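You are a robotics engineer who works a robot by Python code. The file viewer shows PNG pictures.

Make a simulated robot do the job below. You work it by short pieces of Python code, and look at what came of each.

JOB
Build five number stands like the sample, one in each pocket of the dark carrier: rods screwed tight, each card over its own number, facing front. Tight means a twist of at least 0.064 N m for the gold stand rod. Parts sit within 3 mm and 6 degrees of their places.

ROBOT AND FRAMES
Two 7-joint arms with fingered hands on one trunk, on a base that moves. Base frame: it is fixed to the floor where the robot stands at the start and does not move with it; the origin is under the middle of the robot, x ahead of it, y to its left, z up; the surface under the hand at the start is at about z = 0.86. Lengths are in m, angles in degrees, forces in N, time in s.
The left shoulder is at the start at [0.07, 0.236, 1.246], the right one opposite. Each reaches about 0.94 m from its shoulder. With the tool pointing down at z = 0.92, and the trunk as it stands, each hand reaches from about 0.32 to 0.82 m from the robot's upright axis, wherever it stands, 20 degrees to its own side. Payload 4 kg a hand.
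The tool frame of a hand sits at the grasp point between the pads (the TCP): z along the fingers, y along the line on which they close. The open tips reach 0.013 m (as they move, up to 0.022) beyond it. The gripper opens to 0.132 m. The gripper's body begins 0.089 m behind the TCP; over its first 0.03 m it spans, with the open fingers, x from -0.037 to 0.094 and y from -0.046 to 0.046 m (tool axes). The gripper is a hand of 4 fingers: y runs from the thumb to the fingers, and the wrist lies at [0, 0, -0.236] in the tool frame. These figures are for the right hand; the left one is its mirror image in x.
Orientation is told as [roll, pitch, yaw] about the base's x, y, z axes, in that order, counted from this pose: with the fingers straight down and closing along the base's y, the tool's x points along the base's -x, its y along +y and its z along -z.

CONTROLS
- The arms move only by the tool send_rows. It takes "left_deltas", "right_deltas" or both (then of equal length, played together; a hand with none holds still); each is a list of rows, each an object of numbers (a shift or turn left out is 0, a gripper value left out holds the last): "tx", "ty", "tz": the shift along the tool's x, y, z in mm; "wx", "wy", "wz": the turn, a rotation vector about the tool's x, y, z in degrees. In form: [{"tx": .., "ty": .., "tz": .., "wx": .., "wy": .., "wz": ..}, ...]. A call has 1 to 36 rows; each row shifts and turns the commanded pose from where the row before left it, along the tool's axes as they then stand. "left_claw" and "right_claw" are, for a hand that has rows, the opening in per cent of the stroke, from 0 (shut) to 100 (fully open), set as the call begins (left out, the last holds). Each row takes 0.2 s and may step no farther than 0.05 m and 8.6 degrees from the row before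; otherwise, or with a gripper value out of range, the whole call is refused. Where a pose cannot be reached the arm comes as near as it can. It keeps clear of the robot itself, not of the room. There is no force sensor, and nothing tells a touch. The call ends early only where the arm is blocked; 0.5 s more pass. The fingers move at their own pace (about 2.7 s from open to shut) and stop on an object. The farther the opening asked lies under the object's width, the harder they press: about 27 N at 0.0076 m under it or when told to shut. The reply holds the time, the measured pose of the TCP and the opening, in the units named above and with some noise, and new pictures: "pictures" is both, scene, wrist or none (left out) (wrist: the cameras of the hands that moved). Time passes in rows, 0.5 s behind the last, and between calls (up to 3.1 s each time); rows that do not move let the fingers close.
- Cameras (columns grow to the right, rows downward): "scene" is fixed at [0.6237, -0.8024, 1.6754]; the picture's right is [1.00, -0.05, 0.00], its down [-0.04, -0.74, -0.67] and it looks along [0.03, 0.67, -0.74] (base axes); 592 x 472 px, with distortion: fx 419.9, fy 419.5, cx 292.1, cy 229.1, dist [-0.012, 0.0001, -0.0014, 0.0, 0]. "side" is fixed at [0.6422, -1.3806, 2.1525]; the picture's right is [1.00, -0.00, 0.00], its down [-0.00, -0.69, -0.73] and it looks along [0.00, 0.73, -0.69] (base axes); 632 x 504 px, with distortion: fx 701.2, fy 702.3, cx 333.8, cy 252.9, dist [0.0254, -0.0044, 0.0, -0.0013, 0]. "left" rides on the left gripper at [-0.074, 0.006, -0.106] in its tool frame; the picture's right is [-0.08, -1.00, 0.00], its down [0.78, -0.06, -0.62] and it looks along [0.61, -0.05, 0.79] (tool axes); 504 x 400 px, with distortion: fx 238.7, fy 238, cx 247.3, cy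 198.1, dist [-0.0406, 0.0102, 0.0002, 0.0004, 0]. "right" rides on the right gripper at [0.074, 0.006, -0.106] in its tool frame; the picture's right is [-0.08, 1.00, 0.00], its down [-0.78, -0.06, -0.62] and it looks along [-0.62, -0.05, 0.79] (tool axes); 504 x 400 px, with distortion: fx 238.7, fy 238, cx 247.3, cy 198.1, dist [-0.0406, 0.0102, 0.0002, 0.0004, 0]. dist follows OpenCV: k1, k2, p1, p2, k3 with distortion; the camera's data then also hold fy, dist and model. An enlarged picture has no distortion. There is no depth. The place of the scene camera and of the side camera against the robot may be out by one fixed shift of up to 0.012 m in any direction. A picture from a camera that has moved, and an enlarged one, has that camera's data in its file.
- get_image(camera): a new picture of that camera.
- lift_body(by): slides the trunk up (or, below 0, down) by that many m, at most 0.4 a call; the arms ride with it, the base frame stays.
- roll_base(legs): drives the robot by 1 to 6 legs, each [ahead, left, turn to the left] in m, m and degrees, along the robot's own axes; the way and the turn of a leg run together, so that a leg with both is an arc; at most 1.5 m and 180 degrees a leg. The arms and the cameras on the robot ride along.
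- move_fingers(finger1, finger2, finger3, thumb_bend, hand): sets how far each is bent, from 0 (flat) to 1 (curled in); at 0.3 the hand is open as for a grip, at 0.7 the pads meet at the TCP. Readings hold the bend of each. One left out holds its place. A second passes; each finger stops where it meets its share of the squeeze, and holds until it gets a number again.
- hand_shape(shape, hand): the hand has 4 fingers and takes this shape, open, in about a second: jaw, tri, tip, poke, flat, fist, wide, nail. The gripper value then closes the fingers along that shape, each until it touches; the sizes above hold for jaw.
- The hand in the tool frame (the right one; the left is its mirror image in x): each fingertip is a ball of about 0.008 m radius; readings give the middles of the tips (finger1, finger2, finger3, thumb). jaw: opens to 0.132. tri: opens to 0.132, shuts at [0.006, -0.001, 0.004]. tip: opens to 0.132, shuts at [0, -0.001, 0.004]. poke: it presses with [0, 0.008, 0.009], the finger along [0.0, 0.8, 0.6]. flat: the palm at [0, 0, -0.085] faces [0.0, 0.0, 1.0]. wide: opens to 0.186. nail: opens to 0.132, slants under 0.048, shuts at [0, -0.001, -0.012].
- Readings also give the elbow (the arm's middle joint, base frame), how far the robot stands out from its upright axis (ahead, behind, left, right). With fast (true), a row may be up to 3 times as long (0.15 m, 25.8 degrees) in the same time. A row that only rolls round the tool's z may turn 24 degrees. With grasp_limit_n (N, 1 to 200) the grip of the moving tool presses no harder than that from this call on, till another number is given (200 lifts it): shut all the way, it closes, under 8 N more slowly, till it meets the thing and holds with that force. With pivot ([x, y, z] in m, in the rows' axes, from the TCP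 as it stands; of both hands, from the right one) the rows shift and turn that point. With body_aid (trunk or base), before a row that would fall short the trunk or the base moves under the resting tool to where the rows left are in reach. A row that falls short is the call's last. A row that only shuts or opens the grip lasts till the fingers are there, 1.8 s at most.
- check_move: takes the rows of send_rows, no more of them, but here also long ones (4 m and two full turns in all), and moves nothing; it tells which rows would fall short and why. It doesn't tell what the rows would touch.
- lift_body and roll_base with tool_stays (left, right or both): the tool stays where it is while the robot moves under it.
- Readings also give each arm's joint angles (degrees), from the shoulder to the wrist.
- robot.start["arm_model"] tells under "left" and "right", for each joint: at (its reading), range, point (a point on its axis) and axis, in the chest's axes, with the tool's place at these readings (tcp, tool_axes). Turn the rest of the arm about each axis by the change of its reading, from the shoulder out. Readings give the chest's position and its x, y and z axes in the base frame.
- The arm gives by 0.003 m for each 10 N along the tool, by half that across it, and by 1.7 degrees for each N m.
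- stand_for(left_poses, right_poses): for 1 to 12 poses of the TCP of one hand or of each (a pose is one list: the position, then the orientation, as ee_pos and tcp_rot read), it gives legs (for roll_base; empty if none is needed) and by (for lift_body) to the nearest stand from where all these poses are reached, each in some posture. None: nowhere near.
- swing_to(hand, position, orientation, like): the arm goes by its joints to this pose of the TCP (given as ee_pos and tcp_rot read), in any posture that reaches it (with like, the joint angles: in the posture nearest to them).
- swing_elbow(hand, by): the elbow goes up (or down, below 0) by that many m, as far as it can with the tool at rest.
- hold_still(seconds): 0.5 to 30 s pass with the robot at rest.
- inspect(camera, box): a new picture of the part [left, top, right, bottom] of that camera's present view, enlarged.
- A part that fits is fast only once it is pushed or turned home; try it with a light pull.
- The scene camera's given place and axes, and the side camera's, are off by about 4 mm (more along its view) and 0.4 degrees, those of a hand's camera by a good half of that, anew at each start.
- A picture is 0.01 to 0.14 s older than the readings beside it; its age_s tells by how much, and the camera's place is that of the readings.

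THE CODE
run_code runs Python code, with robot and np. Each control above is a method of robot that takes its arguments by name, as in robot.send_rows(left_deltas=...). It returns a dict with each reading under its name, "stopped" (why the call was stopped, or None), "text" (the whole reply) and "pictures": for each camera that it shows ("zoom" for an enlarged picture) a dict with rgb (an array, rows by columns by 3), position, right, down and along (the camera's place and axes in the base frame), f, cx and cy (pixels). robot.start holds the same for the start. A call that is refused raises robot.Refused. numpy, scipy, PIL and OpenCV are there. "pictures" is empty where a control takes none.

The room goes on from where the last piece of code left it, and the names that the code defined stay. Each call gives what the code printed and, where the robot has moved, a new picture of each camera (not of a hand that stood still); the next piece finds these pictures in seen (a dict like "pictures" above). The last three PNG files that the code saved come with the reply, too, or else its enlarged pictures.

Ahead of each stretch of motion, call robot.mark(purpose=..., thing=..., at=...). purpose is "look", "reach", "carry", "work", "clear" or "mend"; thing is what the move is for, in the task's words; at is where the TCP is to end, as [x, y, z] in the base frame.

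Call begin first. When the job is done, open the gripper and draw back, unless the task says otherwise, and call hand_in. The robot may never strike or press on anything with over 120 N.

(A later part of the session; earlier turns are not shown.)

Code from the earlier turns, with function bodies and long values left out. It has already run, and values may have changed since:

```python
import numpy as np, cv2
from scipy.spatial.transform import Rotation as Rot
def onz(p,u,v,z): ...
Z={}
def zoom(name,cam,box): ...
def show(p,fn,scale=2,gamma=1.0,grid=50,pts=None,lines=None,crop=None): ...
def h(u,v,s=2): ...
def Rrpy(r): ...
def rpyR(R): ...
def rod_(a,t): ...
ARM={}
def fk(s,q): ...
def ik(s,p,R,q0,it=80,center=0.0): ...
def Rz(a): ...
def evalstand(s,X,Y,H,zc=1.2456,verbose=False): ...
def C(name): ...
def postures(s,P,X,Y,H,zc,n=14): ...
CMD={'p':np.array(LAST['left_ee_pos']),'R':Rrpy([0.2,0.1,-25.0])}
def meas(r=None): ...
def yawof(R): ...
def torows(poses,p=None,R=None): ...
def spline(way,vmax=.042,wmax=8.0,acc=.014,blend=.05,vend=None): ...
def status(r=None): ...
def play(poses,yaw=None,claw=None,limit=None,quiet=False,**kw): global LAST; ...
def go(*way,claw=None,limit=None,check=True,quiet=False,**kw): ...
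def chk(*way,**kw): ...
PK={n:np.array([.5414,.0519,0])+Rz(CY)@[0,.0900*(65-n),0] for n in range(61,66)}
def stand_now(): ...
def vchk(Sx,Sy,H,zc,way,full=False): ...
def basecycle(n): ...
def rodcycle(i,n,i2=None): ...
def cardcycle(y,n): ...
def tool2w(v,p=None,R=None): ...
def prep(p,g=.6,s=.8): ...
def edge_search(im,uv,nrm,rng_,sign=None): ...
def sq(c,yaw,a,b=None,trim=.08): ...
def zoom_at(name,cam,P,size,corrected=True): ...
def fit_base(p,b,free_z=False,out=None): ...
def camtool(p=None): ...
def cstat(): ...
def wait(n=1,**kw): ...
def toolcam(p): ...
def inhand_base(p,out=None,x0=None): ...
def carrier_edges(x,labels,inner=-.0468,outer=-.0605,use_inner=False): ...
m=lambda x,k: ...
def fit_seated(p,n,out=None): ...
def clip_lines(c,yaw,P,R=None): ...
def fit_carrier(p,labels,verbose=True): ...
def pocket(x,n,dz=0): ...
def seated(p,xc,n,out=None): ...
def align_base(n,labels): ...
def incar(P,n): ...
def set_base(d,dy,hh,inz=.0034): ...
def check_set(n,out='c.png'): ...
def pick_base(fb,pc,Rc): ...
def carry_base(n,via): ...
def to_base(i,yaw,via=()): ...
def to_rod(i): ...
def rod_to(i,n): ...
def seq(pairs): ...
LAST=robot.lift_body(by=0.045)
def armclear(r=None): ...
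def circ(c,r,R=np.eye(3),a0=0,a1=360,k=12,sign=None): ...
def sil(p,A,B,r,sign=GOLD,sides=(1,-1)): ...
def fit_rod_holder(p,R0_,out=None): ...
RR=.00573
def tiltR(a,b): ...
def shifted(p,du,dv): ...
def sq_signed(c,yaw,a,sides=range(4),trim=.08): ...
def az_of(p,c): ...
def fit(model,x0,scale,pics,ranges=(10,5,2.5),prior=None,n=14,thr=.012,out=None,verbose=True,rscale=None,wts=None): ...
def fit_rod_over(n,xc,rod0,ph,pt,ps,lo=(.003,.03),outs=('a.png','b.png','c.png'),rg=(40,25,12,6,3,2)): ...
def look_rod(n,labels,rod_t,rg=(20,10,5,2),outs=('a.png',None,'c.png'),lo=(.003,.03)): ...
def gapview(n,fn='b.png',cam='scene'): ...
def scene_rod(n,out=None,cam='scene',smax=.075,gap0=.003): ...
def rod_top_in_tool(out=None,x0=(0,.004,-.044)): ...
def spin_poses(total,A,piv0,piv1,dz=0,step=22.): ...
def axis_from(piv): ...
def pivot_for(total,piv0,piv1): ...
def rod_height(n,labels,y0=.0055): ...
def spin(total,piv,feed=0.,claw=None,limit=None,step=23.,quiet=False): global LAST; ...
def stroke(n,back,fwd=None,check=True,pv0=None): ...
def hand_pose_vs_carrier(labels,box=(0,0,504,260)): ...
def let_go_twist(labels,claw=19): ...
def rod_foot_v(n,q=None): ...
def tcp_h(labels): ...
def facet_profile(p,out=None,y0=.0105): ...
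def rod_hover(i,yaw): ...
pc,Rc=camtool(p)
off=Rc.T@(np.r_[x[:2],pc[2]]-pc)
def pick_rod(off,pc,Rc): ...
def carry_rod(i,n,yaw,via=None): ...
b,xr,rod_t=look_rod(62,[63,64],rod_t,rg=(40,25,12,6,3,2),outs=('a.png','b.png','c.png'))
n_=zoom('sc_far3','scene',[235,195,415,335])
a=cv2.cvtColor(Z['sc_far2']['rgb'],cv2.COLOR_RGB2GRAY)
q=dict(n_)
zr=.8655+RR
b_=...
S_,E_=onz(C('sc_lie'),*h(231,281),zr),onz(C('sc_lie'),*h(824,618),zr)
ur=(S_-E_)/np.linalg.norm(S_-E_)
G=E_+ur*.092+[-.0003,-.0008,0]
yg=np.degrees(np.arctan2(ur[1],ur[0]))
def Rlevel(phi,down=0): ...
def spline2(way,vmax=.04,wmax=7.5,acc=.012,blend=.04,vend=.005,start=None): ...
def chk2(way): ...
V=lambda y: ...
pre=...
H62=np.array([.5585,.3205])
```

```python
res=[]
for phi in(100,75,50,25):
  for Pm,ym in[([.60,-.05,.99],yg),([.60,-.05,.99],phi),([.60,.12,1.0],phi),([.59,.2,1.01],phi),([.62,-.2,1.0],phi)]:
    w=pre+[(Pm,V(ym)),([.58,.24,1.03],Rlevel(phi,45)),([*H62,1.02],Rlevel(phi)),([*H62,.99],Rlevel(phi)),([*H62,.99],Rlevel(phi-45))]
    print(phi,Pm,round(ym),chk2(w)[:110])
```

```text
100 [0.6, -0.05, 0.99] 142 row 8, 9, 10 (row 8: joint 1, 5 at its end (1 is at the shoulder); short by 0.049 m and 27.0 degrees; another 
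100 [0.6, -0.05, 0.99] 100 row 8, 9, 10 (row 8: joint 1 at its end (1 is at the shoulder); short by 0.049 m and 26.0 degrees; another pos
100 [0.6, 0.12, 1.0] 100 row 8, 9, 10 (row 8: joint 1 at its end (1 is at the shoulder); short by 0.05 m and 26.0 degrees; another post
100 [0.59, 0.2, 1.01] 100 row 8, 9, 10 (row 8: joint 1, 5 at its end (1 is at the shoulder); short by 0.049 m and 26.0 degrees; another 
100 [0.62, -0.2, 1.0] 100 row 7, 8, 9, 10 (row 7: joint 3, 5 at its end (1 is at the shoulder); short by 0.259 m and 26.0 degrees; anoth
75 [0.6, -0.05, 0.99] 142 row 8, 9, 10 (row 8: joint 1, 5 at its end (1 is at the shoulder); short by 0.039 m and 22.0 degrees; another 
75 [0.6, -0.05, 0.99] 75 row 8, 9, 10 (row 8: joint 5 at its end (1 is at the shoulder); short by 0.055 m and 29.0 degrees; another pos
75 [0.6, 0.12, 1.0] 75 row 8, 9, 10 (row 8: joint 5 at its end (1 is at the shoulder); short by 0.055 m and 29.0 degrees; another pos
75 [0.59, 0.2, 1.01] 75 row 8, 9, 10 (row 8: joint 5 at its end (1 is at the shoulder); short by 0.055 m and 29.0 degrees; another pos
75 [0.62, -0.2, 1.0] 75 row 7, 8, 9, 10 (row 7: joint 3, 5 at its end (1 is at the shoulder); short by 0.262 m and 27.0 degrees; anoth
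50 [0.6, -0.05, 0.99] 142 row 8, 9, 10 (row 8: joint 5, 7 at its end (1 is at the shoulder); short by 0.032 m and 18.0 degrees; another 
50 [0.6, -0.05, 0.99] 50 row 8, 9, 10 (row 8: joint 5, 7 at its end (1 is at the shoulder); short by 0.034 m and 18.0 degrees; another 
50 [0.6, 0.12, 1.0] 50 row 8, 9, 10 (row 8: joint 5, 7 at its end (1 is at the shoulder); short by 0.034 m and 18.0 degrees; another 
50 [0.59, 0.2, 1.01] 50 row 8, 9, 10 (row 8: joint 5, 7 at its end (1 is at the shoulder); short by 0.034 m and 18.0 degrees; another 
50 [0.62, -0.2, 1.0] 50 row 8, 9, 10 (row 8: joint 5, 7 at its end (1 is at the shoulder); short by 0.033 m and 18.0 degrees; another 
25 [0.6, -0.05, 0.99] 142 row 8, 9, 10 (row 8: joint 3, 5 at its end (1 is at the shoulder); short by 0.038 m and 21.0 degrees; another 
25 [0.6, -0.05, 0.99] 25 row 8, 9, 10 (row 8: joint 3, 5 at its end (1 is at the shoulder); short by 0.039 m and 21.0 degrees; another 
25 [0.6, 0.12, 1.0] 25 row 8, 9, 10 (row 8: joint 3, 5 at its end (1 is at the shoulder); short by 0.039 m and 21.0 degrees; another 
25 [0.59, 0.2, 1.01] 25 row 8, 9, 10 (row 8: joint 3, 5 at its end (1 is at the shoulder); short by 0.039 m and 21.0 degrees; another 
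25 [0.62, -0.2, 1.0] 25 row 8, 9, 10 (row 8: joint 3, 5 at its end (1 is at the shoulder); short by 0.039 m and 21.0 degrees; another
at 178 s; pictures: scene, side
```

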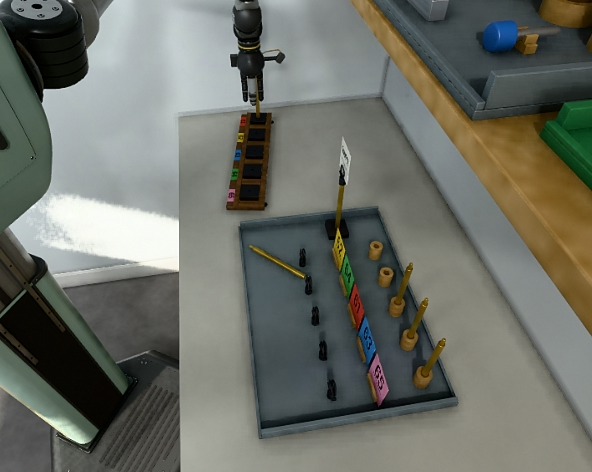

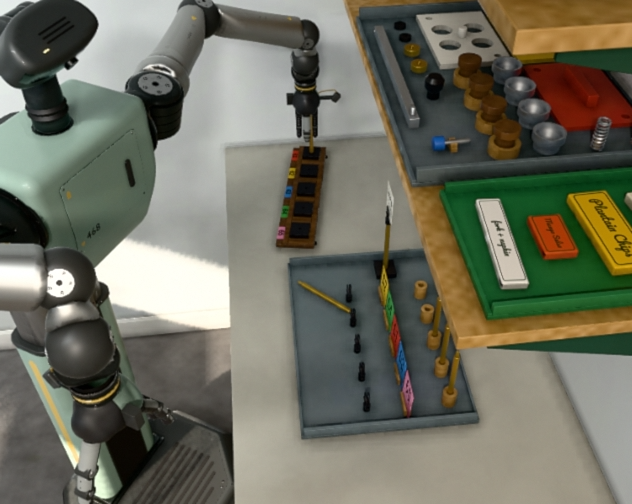

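```python
def up(w,dz): return [(np.array(p_)+[0,0,dz],R_) for p_,R_ in w]
for drop in(.08,.14,.20):
  for phi in(90,70,50):
    w=pre[:3]+up(pre[2:]+[([.60,-.05,1.0],Rlevel(100,60)),([.58,.15,1.03],Rlevel(phi,25)),([*H62,1.02],Rlevel(phi)),([*H62,.99],Rlevel(phi)),([*H62,.99],Rlevel(phi-40)),([H62[0]-.04,H62[1]-.03,.99],Rlevel(phi-40))],drop)
    w+=[([H62[0]-.04,H62[1]-.03,1.09],Rlevel(phi-40,45)),([*H62,1.09],V(phi-40)),([*H62,1.0],V(phi-40))]
    print(drop,phi,chk2(w)[:120])
```

```text
0.08 90 row 7, 8, 9, 10, 11, 12, 13, 14, 15 (row 7: joint 3, 5 at its end (1 is at the shoulder); short by 0.03 m and 12.0 degre
0.08 70 row 7, 8, 9, 10, 11, 12, 13, 14, 15 (row 7: joint 3, 5 at its end (1 is at the shoulder); short by 0.03 m and 12.0 degre
0.08 50 row 7, 8, 9, 10, 11, 12, 13, 14, 15 (row 7: joint 3, 5 at its end (1 is at the shoulder); short by 0.03 m and 12.0 degre
0.14 90 row 7, 8, 9, 10, 11, 12, 13, 14, 15 (row 7: joint 3, 5 at its end (1 is at the shoulder); short by 0.065 m and 26.0 degr
0.14 70 row 7, 8, 9, 10, 11, 12, 13, 14, 15 (row 7: joint 3, 5 at its end (1 is at the shoulder); short by 0.065 m and 26.0 degr
0.14 50 row 7, 8, 9, 10, 11, 12, 13, 14, 15 (row 7: joint 3, 5 at its end (1 is at the shoulder); short by 0.065 m and 26.0 degr
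0.2 90 row 7, 8, 9, 10, 11, 12, 13, 14, 15 (row 7: joint 3, 5 at its end (1 is at the shoulder); short by 0.092 m and 36.0 degr
0.2 70 row 7, 8, 9, 10, 11, 12, 13, 14, 15 (row 7: joint 3, 5 at its end (1 is at the shoulder); short by 0.092 m and 36.0 degr
0.2 50 row 7, 8, 9, 10, 11, 12, 13, 14, 15 (row 7: joint 3, 5 at its end (1 is at the shoulder); short by 0.092 m and 36.0 degr
at 178 s; pictures: scene, side
```

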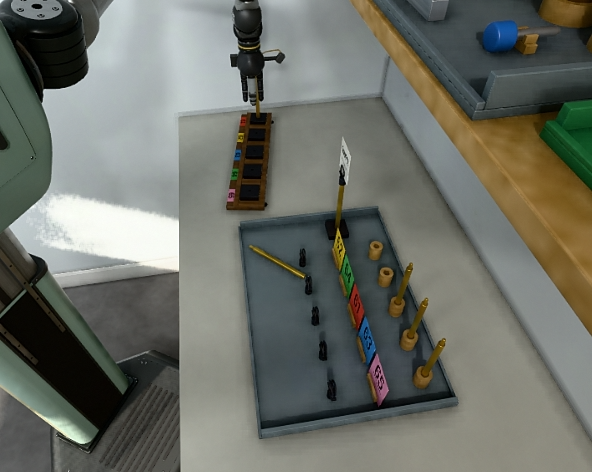

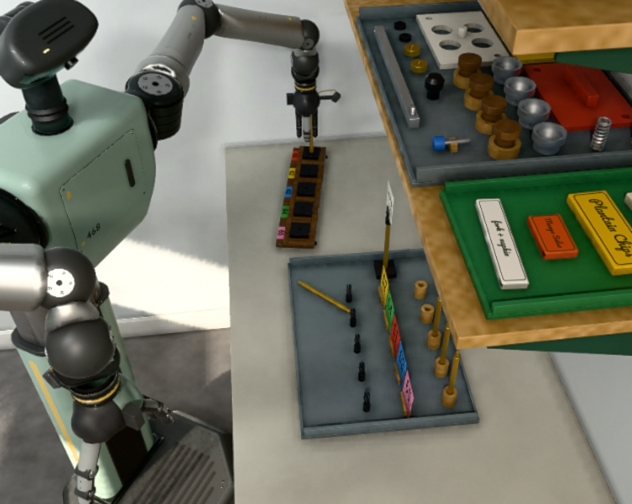

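```python
c0,H0=stand_now(); rng=np.random.default_rng(1); lo,hi=ARM['left']['rg'].T
def sols(P,R,zc,n=40):
    c=np.r_[c0[:2],zc]; out=[]
    for _ in range(n):
        q,e=ik('left',Rz(-H0)@(np.array(P)-c),Rz(-H0)@R,rng.uniform(lo,hi),it=60)
        if e<1e-3:
            W=fk('left',q)[2]@Rz(H0).T+c; out.append((np.minimum(q-lo,hi-q).min(),q,W[3]))
    return sorted(out,key=lambda t:-t[0])
for zc in(1.40,1.27):
  for phi in(90,60,20):
    s_=sols([*H62,.995],Rlevel(phi),zc); print(zc,phi,len(s_))
    for mg,q,e in s_[::max(1,len(s_)//4)]: print('   ',int(mg),q.round(),e.round(2))
```

```text
1.4 90 15
    22 [ 47.  -1. 122.  88. -14.  21.  46.] [ 0.5  -0.23  1.15]
    19 [12. -3. 69. 85. 46. 12. 84.] [ 0.35 -0.18  1.06]
    16 [24. -7. 88. 87. 26. 19. 72.] [ 0.4  -0.22  1.08]
    1 [ 152.  106.  146.   87.   30. -110. -145.] [0.38 0.16 1.29]
    1 [ 60.  13. 146.  85. -44.  13.  26.] [ 0.56 -0.18  1.21]
1.4 60 18
    27 [-37.  13.  30.  93.  56. -12. 125.] [0.15 0.01 1.12]
    16 [-18.  -6.  60.  97.  25.   2. 104.] [ 0.18 -0.12  1.06]
    12 [ 18. -10. 108.  97. -22.   2.  73.] [ 0.35 -0.22  1.07]
    7 [-45.  32.   9.  89.  77. -28. 138.] [0.19 0.1  1.17]
    1 [ -32.   73.  -27.   87.  -83. -110.  -38.] [0.37 0.16 1.29]
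1.4 20 3
    26 [-34.   4.  73.  83. -22.  26. 116.] [ 0.12 -0.02  1.11]
    20 [-45.   9.  56.  84.   1.  28. 131.] [0.1  0.02 1.15]
    20 [-10.   6. 108.  76. -63.   9.  89.] [ 0.24 -0.06  1.06]
1.27 90 18
    22 [  3.   2.  54. 105.  62.  -8.  73.] [ 0.32 -0.13  0.93]
    15 [ 72.   6. 131. 108. -32.   3.  28.] [ 0.59 -0.23  1.15]
    10 [ 76.  10. 136. 107. -39.   1.  25.] [ 0.6  -0.21  1.17]
    1 [-11.  16.  37. 101.  83. -20.  81.] [ 0.29 -0.03  0.94]
    1 [ 84.  20. 146. 106. -54.  -4.  18.] [ 0.61 -0.16  1.21]
1.27 60 19
    27 [-35.   4.  49. 117.  41. -22. 108.] [ 0.13 -0.03  0.98]
    15 [ 155.   69.  112.  118.   17.  -99. -102.] [0.46 0.13 1.35]
    12 [  49.  107. -111.  115.  -55. -102.  -65.] [0.36 0.19 1.31]
    11 [-54.  26.  30. 114.  69. -33. 121.] [0.13 0.1  1.07]
    1 [-62.  39.  21. 112.  83. -41. 127.] [0.17 0.15 1.12]
1.27 20 10
    26 [-18.   3. 103. 101. -55.   4. 114.] [ 0.19 -0.06  0.94]
    25 [-40.   2.  80. 104. -25.  13. 129.] [ 0.09 -0.02  1.  ]
    25 [-39.   2.  81. 104. -27.  12. 128.] [ 0.1  -0.02  1.  ]
    1 [  4.  13. 125.  96. -83. -13. 103.] [ 0.32 -0.06  0.94]
    1 [  4.  13. 125.  96. -83. -13. 103.] [ 0.32 -0.06  0.94]
at 178 s; pictures: none, as the robot has not moved
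```

```python
def solve_near(P,R,zc,q0):
    c=np.r_[c0[:2],zc]; return ik('left',Rz(-H0)@(np.array(P)-c),Rz(-H0)@R,q0,it=120,center=.05)
def fkw(q,zc):
    x,R,Pj,_=fk('left',q); c=np.r_[c0[:2],zc]; return Rz(H0)@x+c,Rz(H0)@R
for zc in(1.31,1.27):
  dz=c0[2]-zc
  for phi in(70,55,40):
    qf,e=solve_near([*H62,1.02],Rlevel(phi),zc,[49,107,-111,115,-55,-102,-65])
    qi,e2=solve_near([.58,.15,.95],V(phi+10),zc,[80,113,-110,105,-62,-5,-100])
    path=[fkw(qi+(qf-qi)*t,zc) for t in np.linspace(0,1,10)]
    w=pre[:3]+up([([G[0],G[1],.875],V(yg)),([G[0],G[1],.93],V(yg)),([.59,0,.94],V(110))]+path+[([*H62,.99],Rlevel(phi)),([*H62,.99],Rlevel(phi-15)),([*H62,.99],Rlevel(phi-30))],dz)
    print(zc,phi,qf.round(),round(e,4),round(e2,4),'|',chk2(w)[:110])
```

```text
1.31 70 [  63.  108. -122.  114.  -25. -103.  -97.] 0.0 0.0 | every row is in reach
1.31 55 [  29.  102. -100.  113.  -57. -104.  -53.] 0.0 0.0 | row 19 (row 19: joint 6 at its end (1 is at the shoulder); short by 0.0 m and 15.0 degrees; another posture of
1.31 40 [  -7.   98.  -77.  107.  -74. -114.  -23.] 0.0 0.0 | row 18, 19 (row 18: joint 1, 6 at its end (1 is at the shoulder); short by 0.002 m and 9.0 degrees; another po
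1.27 70 [  65.  115. -116.  119.  -34. -102.  -97.] 0.0 0.0 | row 6, 7, 8, 9, 10, 11, 12, 13, 14, 15, 16, 17, 18, 19 (row 6: joint 3, 5 at its end (1 is at the shoulder); s
1.27 55 [  26.  109.  -94.  118.  -60. -102.  -53.] 0.0 0.0 | row 6, 7, 8, 9, 10, 11, 12, 13, 14, 15, 16, 17, 18, 19 (row 6: joint 3, 5 at its end (1 is at the shoulder); s
1.27 40 [  -1.  104.  -82.  113.  -76. -114.  -22.] 0.0 0.0 | row 6, 7, 8, 9, 10, 11, 12, 13, 14, 15, 16, 17, 18, 19 (row 6: joint 3, 5 at its end (1 is at the shoulder); s
at 178 s; pictures: scene, side
```

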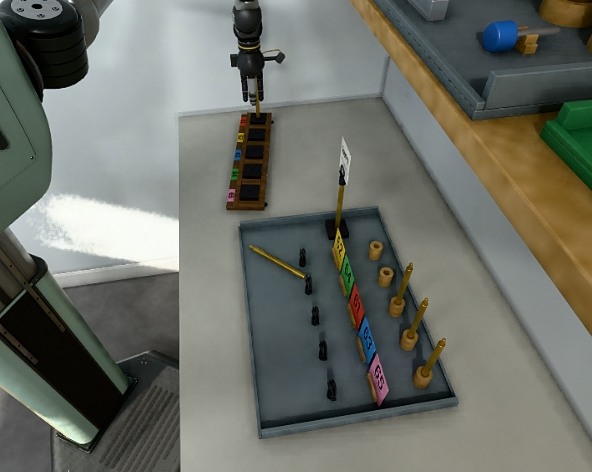

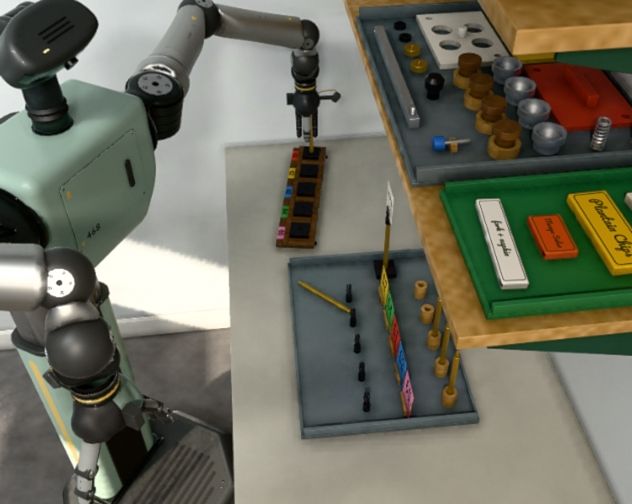

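```python
G=E_+ur*.103+[-.0003,-.0008,0]
robot.mark(purpose='mend',thing='gold stand rod',at=[G[0],G[1],.87])
go(([.558,.18,1.0],290),([.575,-.03,.975],200),([G[0],G[1],.95],yg),claw=60,vend=.006); 
LAST=robot.hand_shape(shape='nail',hand='left'); print(LAST['left_fingertips'],LAST['left_finger_gap'])
go(([G[0],G[1],.915],yg),claw=17,vmax=.005,acc=.004,vend=.003); cstat(); print(LAST['left_fingertips'])
show(zoom('ln','left',[130,20,370,300]),'a.png',gamma=.65)
```

```text
t 184.3 pos [ 0.5931 -0.1677  0.9513] rot [0.0, -0.2, 142.3] err mm [ 0.7 -0.4  1.3] deg [0.12 0.16 0.4 ] gap 0.0773 
  q [64.2, 73.3, -87.1, 120.9, -74.5, -17.5, 32.3] elbow [0.5141, 0.0954, 1.3471] chest z 1.4002 stopped None
[[-0.0226, 0.0982, -0.0076], [0.0003, 0.0727, 0.0055], [0.023, 0.0998, -0.0095], [-0.0002, -0.0757, 0.0039]] 0.1308
t 187.3 pos [ 0.5934 -0.1685  0.9183] rot [0.0, -0.2, 142.3] err mm [ 1.  -1.2  3.3] deg [0.12 0.16 0.4 ] gap 0.0283 
  q [60.3, 71.6, -88.7, 117.0, -69.4, -20.2, 28.9] elbow [0.5136, 0.0887, 1.3341] chest z 1.4002 stopped None
  cam-derived tcp [ 0.5939 -0.1688  0.9191] err mm [ 1.5 -1.5  4.1] deg [0.17 0.09 0.48]
[[-0.0228, 0.1029, -0.0117], [0.0004, 0.0203, -0.011], [0.0234, 0.1033, -0.0117], [-0.0004, -0.0283, -0.0129]]
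at 187 s; pictures: scene, left, side, a.png
```

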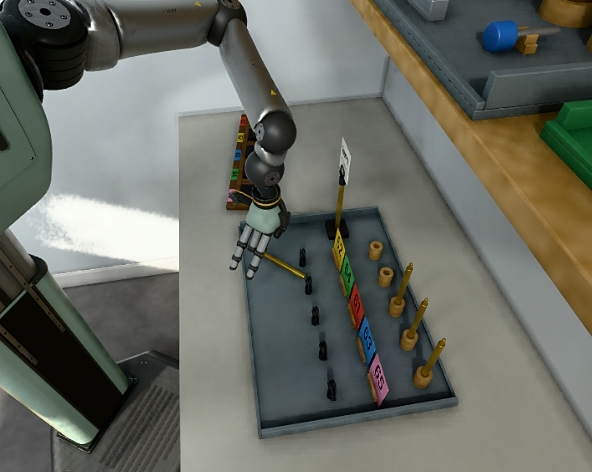

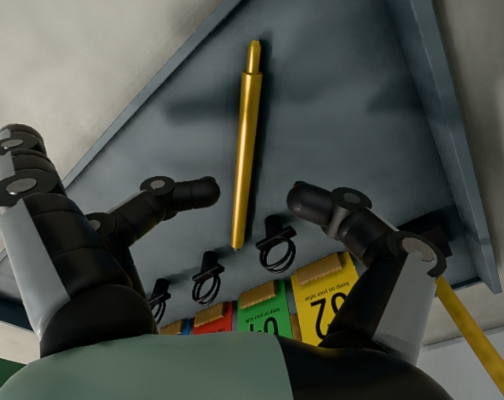

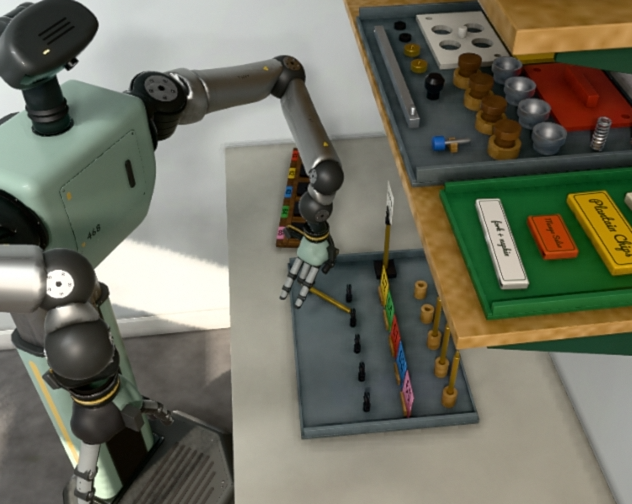

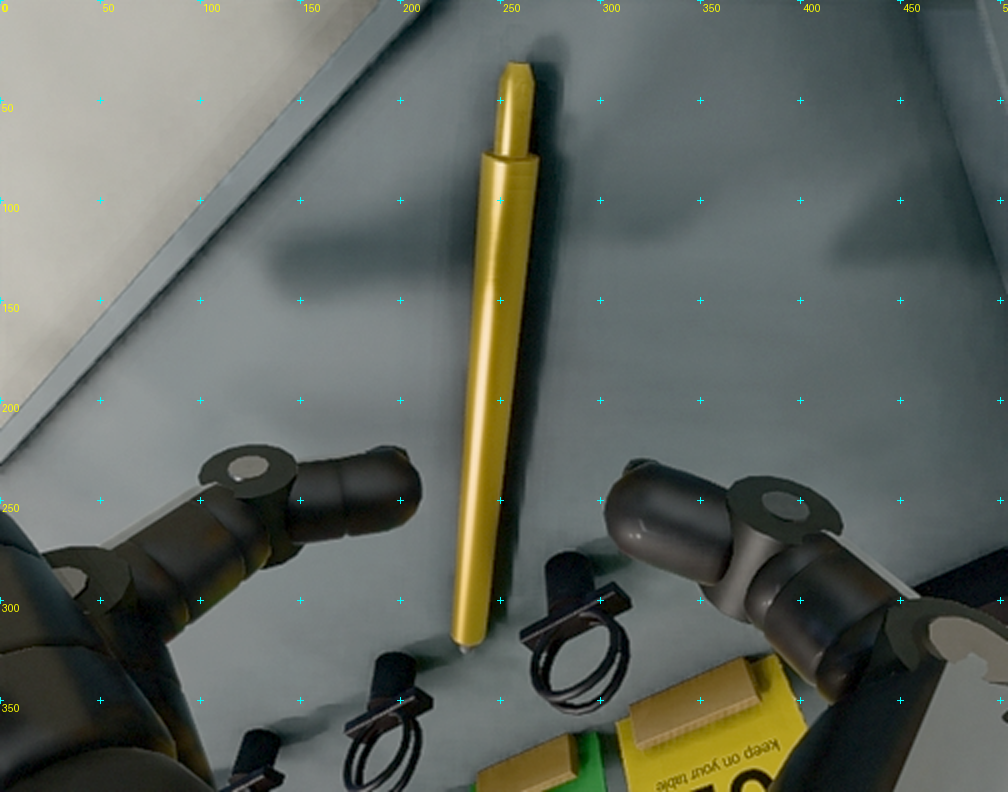

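```python
p=Z['ln']; pc,Rc=camtool(p)
S2,E2=onz(p,*h(510,158),.8706),onz(p,*h(468,637),.8706); print(S2,E2,np.linalg.norm(S2-E2))
u2=(S2-E2)/np.linalg.norm(S2-E2); G2=E2+u2*.103; y2=np.degrees(np.arctan2(u2[1],u2[0])); print('in tool',Rc.T@(G2-pc)*1000,y2,yawof(Rc))
mid=np.array([0,-.0015,0])
tgt=CMD['p']+np.r_[(G2-Rc@mid-pc)[:2],0]; ynew=CMD['yaw']+y2-yawof(Rc)
zcmd=CMD['p'][2]-((pc[2]+.012)-(.865+.0055)); print(tgt,zcmd,ynew)
go(([tgt[0],tgt[1],.895],ynew),([tgt[0],tgt[1],zcmd],ynew),vmax=.015,acc=.006,vend=.002,blend=.01); cstat(); print(LAST['left_fingertips'])
show(zoom('ln2','left',[170,120,330,250]),'a.png',gamma=.6,scale=1.5)
wait(1,claw=0,limit=5); cstat(); print(LAST['left_fingertips'])
show(zoom('ln3','left',[170,120,330,250]),'b.png',gamma=.6,scale=1.5)
```

```text
[ 0.5566 -0.1411  0.8706] [ 0.6765 -0.2352  0.8706] 0.15249827463316706
in tool [ 3.1708  1.2718 48.4676] 141.86393238742698 142.37973716718142
[ 0.5931 -0.1713  0.915 ] 0.8544211522256503 141.38079628599127
t 189.2 pos [ 0.5947 -0.1722  0.862 ] rot [0.1, 0.2, 141.7] err mm [ 1.6 -0.9  7.6] deg [-0.2  -0.09  0.32] gap 0.0245 
  q [54.7, 67.4, -90.5, 109.3, -61.4, -22.8, 22.9] elbow [0.5221, 0.0708, 1.3029] chest z 1.4002 stopped None
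  cam-derived tcp [ 0.5961 -0.1715  0.863 ] err mm [ 3.  -0.2  8.6] deg [-0.18 -0.09  0.52]
[[-0.0226, 0.1011, -0.0112], [0.0002, 0.0194, -0.012], [0.0225, 0.1015, -0.0121], [-0.0002, -0.0202, -0.0141]]
t 189.9 pos [ 0.5948 -0.1714  0.8622] rot [0.3, 0.2, 141.8] err mm [ 1.7 -0.1  7.8] deg [-0.36  0.03  0.42] gap 0.02 
  q [54.7, 67.4, -90.6, 109.2, -61.1, -22.6, 22.5] elbow [0.5221, 0.0708, 1.3029] chest z 1.4013 stopped None
  cam-derived tcp [ 0.5954 -0.1733  0.8629] err mm [ 2.3 -2.1  8.5] deg [-0.41  0.01  0.42]
[[-0.0231, 0.0941, -0.005], [0.0005, 0.0144, -0.0141], [0.0229, 0.1003, -0.0113], [0.0002, -0.0179, -0.0157]]
at 190 s; pictures: scene, left, side, a.png, b.png
```

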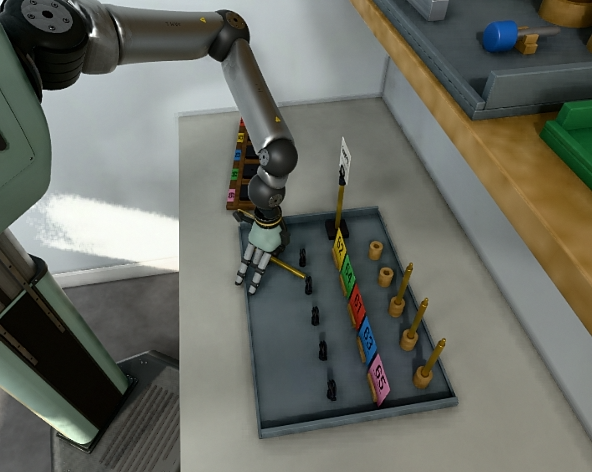

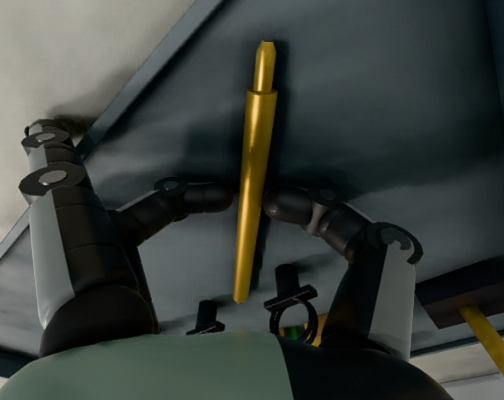

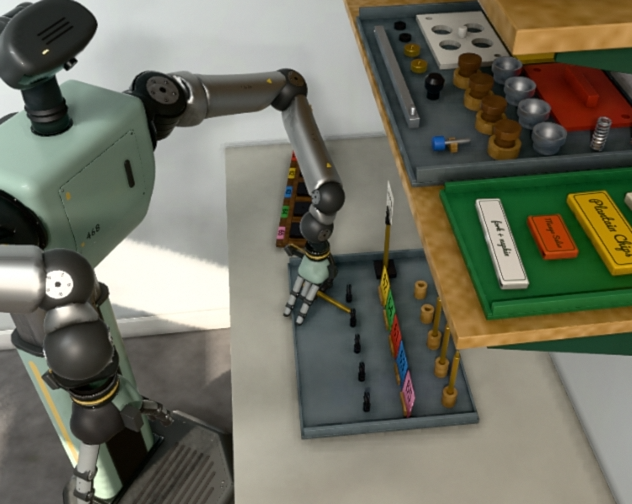

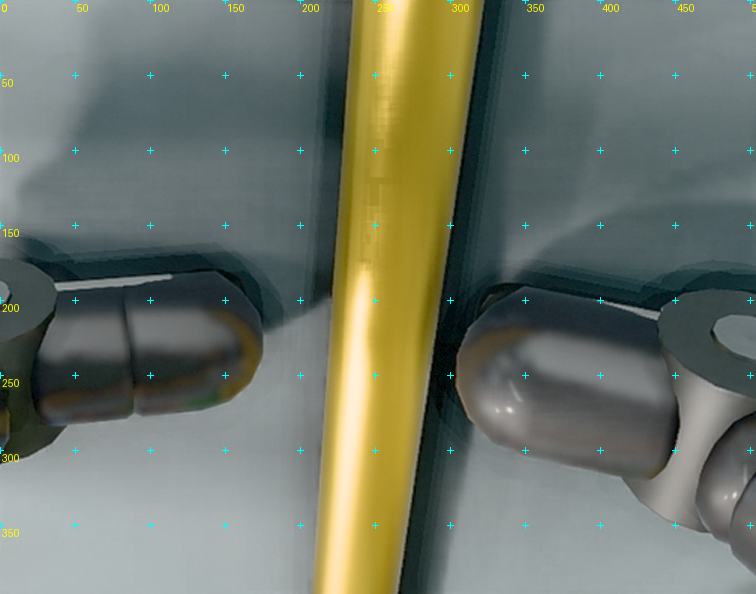

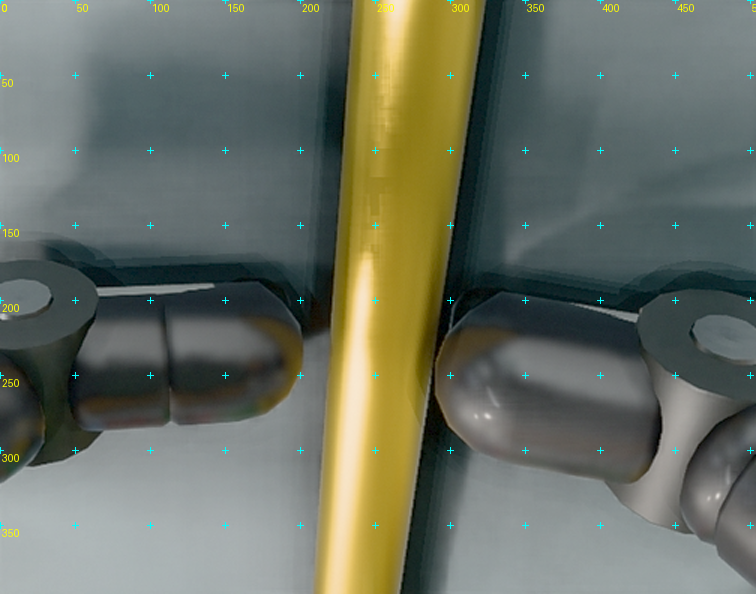

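```python
wait(7); print(LAST['left_fingertips'])
show(zoom('ln3','left',[170,120,330,250]),'b.png',gamma=.6,scale=1.8)
q=zoom_at('sc_g','scene',G2,.1); show(q,'a.png',gamma=.6,grid=0,scale=1.8)
```

```text
t 191.4 pos [ 0.5944 -0.1719  0.8626] rot [0.7, 0.3, 141.7] err mm [ 1.3 -0.6  8.2] deg [-0.73  0.2   0.32] gap 0.0134 
  q [54.6, 67.6, -90.5, 109.2, -60.8, -22.3, 22.3] elbow [0.5187, 0.0731, 1.3055] chest z 1.4013 stopped None
[[-0.0233, 0.0928, -0.0043], [-0.0007, 0.0116, -0.0121], [0.0236, 0.1007, -0.0098], [-0.0004, -0.015, -0.0147]]
at 191 s; pictures: scene, left, side, b.png, a.png
```

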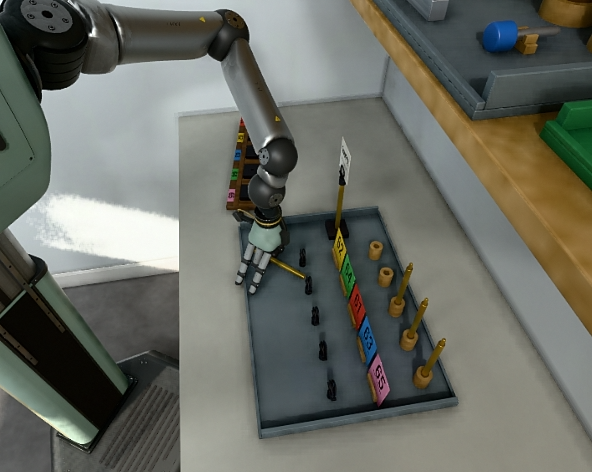

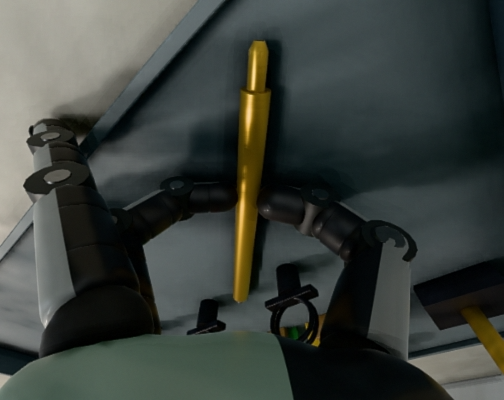

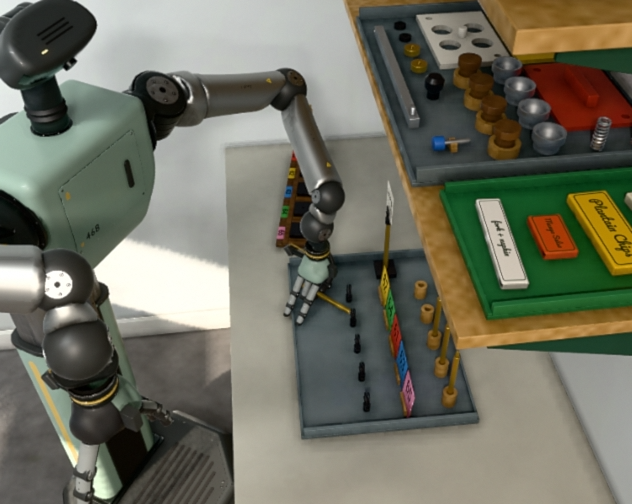

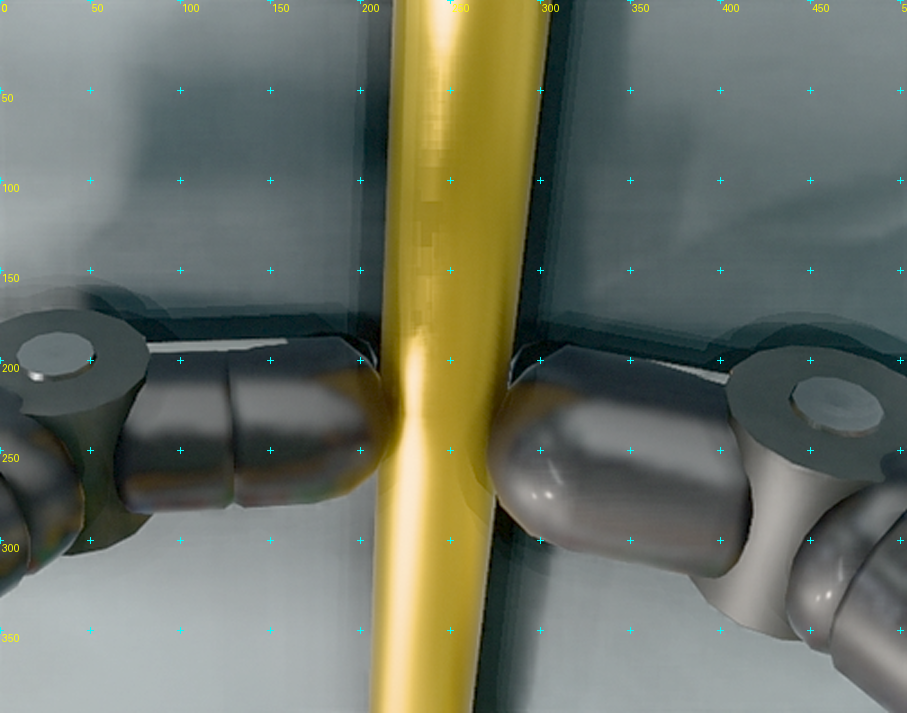

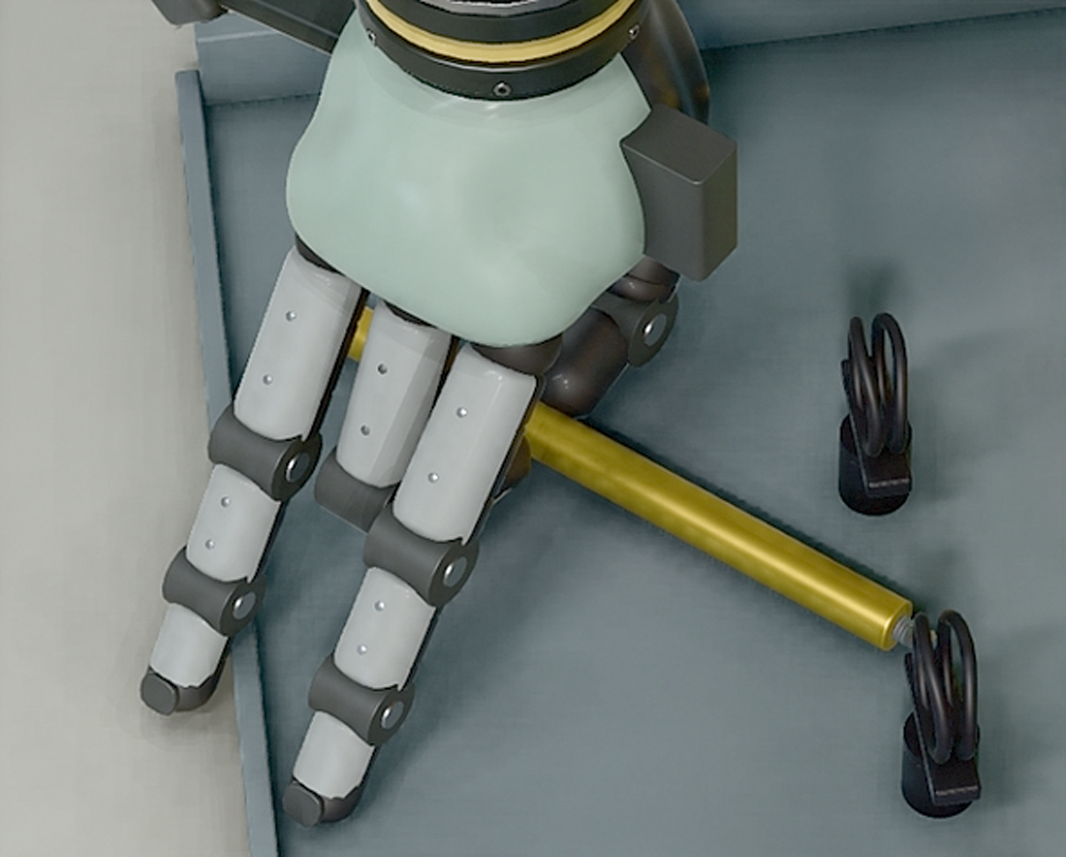

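```python
P=CMD['p'].copy()
play([(P+[0,0,z],CMD['R']) for z in(.005,.012,.020,.028,.036,.042)]); cstat(); print(LAST['left_fingertips'])
show(zoom('ln3','left',[130,20,370,330]),'b.png',gamma=.6,scale=1.8)
q=zoom_at('sc_g','scene',G2+[0,0,.02],.22); show(q,'a.png',gamma=.6,grid=0,scale=1.8)
```

```text
t 193.7 pos [ 0.5961 -0.1711  0.8987] rot [0.0, -0.1, 141.5] err mm [3.  0.2 2.3] deg [0.06 0.08 0.12] gap 0.0083 
  q [57.6, 69.6, -88.3, 114.1, -67.4, -21.4, 26.4] elbow [0.5214, 0.0824, 1.3212] chest z 1.4014 stopped None
  cam-derived tcp [ 0.5951 -0.1731  0.8982] err mm [ 2.  -1.8  1.7] deg [0.09 0.06 0.05]
[[-0.0233, 0.0899, -0.0026], [0.0, 0.0115, -0.0115], [0.0228, 0.0908, -0.0027], [0.0005, -0.0125, -0.0124]]
at 194 s; pictures: scene, left, side, b.png, a.png
```

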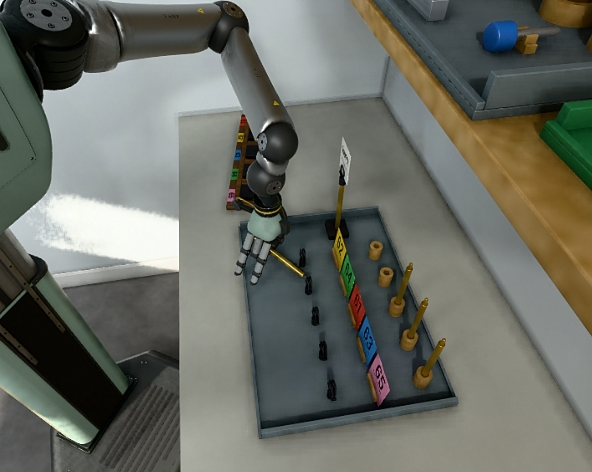

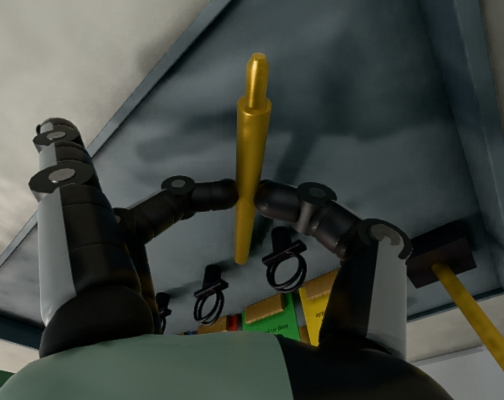

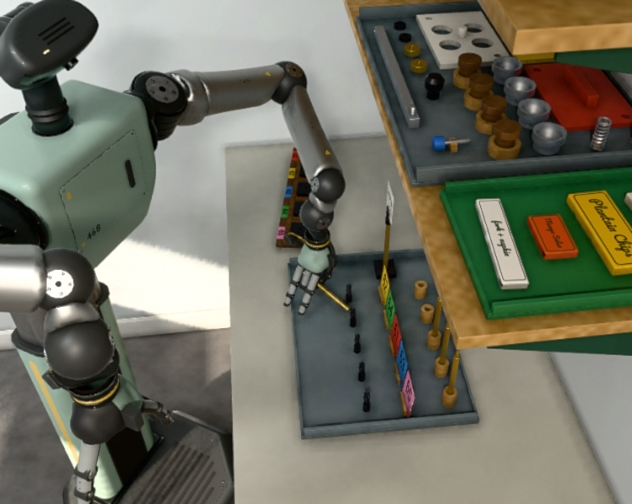

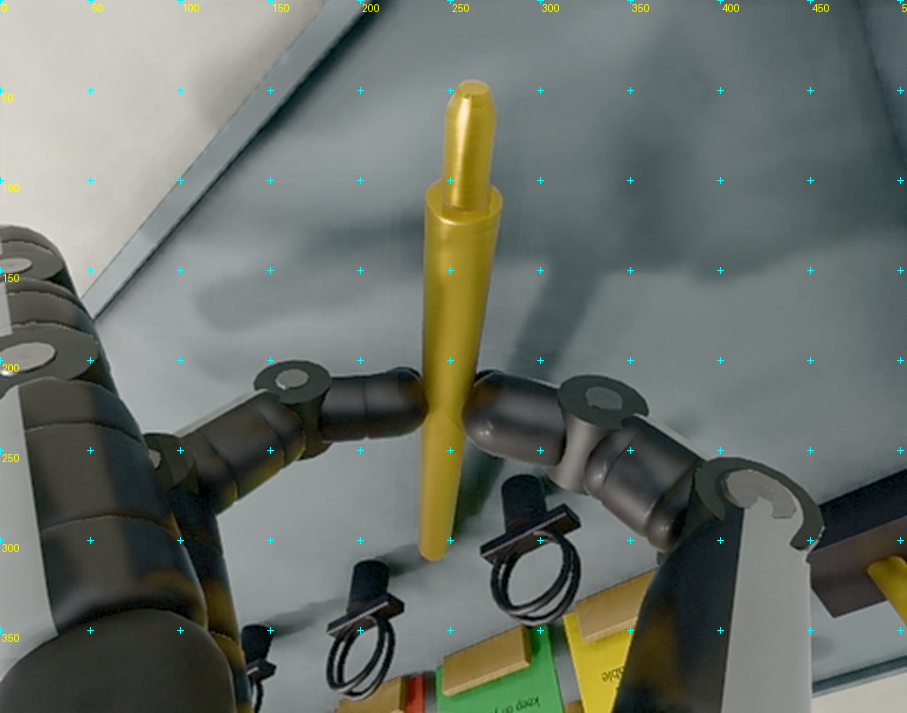

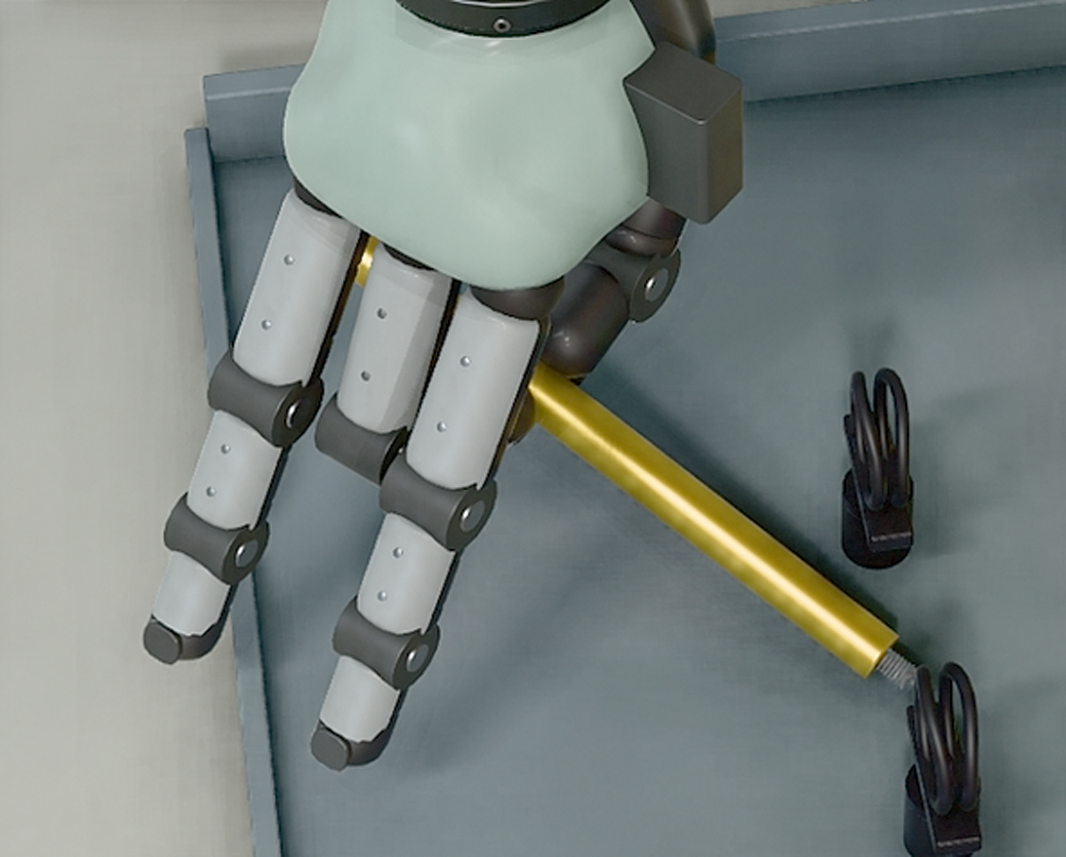

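```python
P=CMD['p'].copy(); d_=-u2*[1,1,0]
poses=[(P+[0,0,.0072*k]+d_*.045*(k/10)**2,CMD['R']) for k in range(1,11)]
play(poses); cstat(); print(LAST['left_fingertips'])
show(zoom('ln3','left',[130,60,370,350]),'b.png',gamma=.6,scale=1.8)
q=zoom_at('sc_g','scene',CMD['p']-[0,0,.04],.22); show(q,'a.png',gamma=.6,grid=0,scale=1.8)
```

```text
t 196.2 pos [ 0.6309 -0.2004  0.9723] rot [0.0, 0.0, 141.5] err mm [ 2.4 -1.3  3.9] deg [0.   0.   0.12] gap 0.008 
  q [72.2, 67.2, -89.8, 115.2, -78.0, -13.1, 33.0] elbow [0.542, 0.0628, 1.3469] chest z 1.3983 stopped None
  cam-derived tcp [ 0.6317 -0.2017  0.9717] err mm [ 3.2 -2.7  3.3] deg [0.09 0.01 0.17]
[[-0.0228, 0.0922, -0.0036], [-0.0004, 0.0114, -0.011], [0.0234, 0.0884, -0.0021], [0.0005, -0.0125, -0.0124]]
at 196 s; pictures: scene, left, side, b.png, a.png
```

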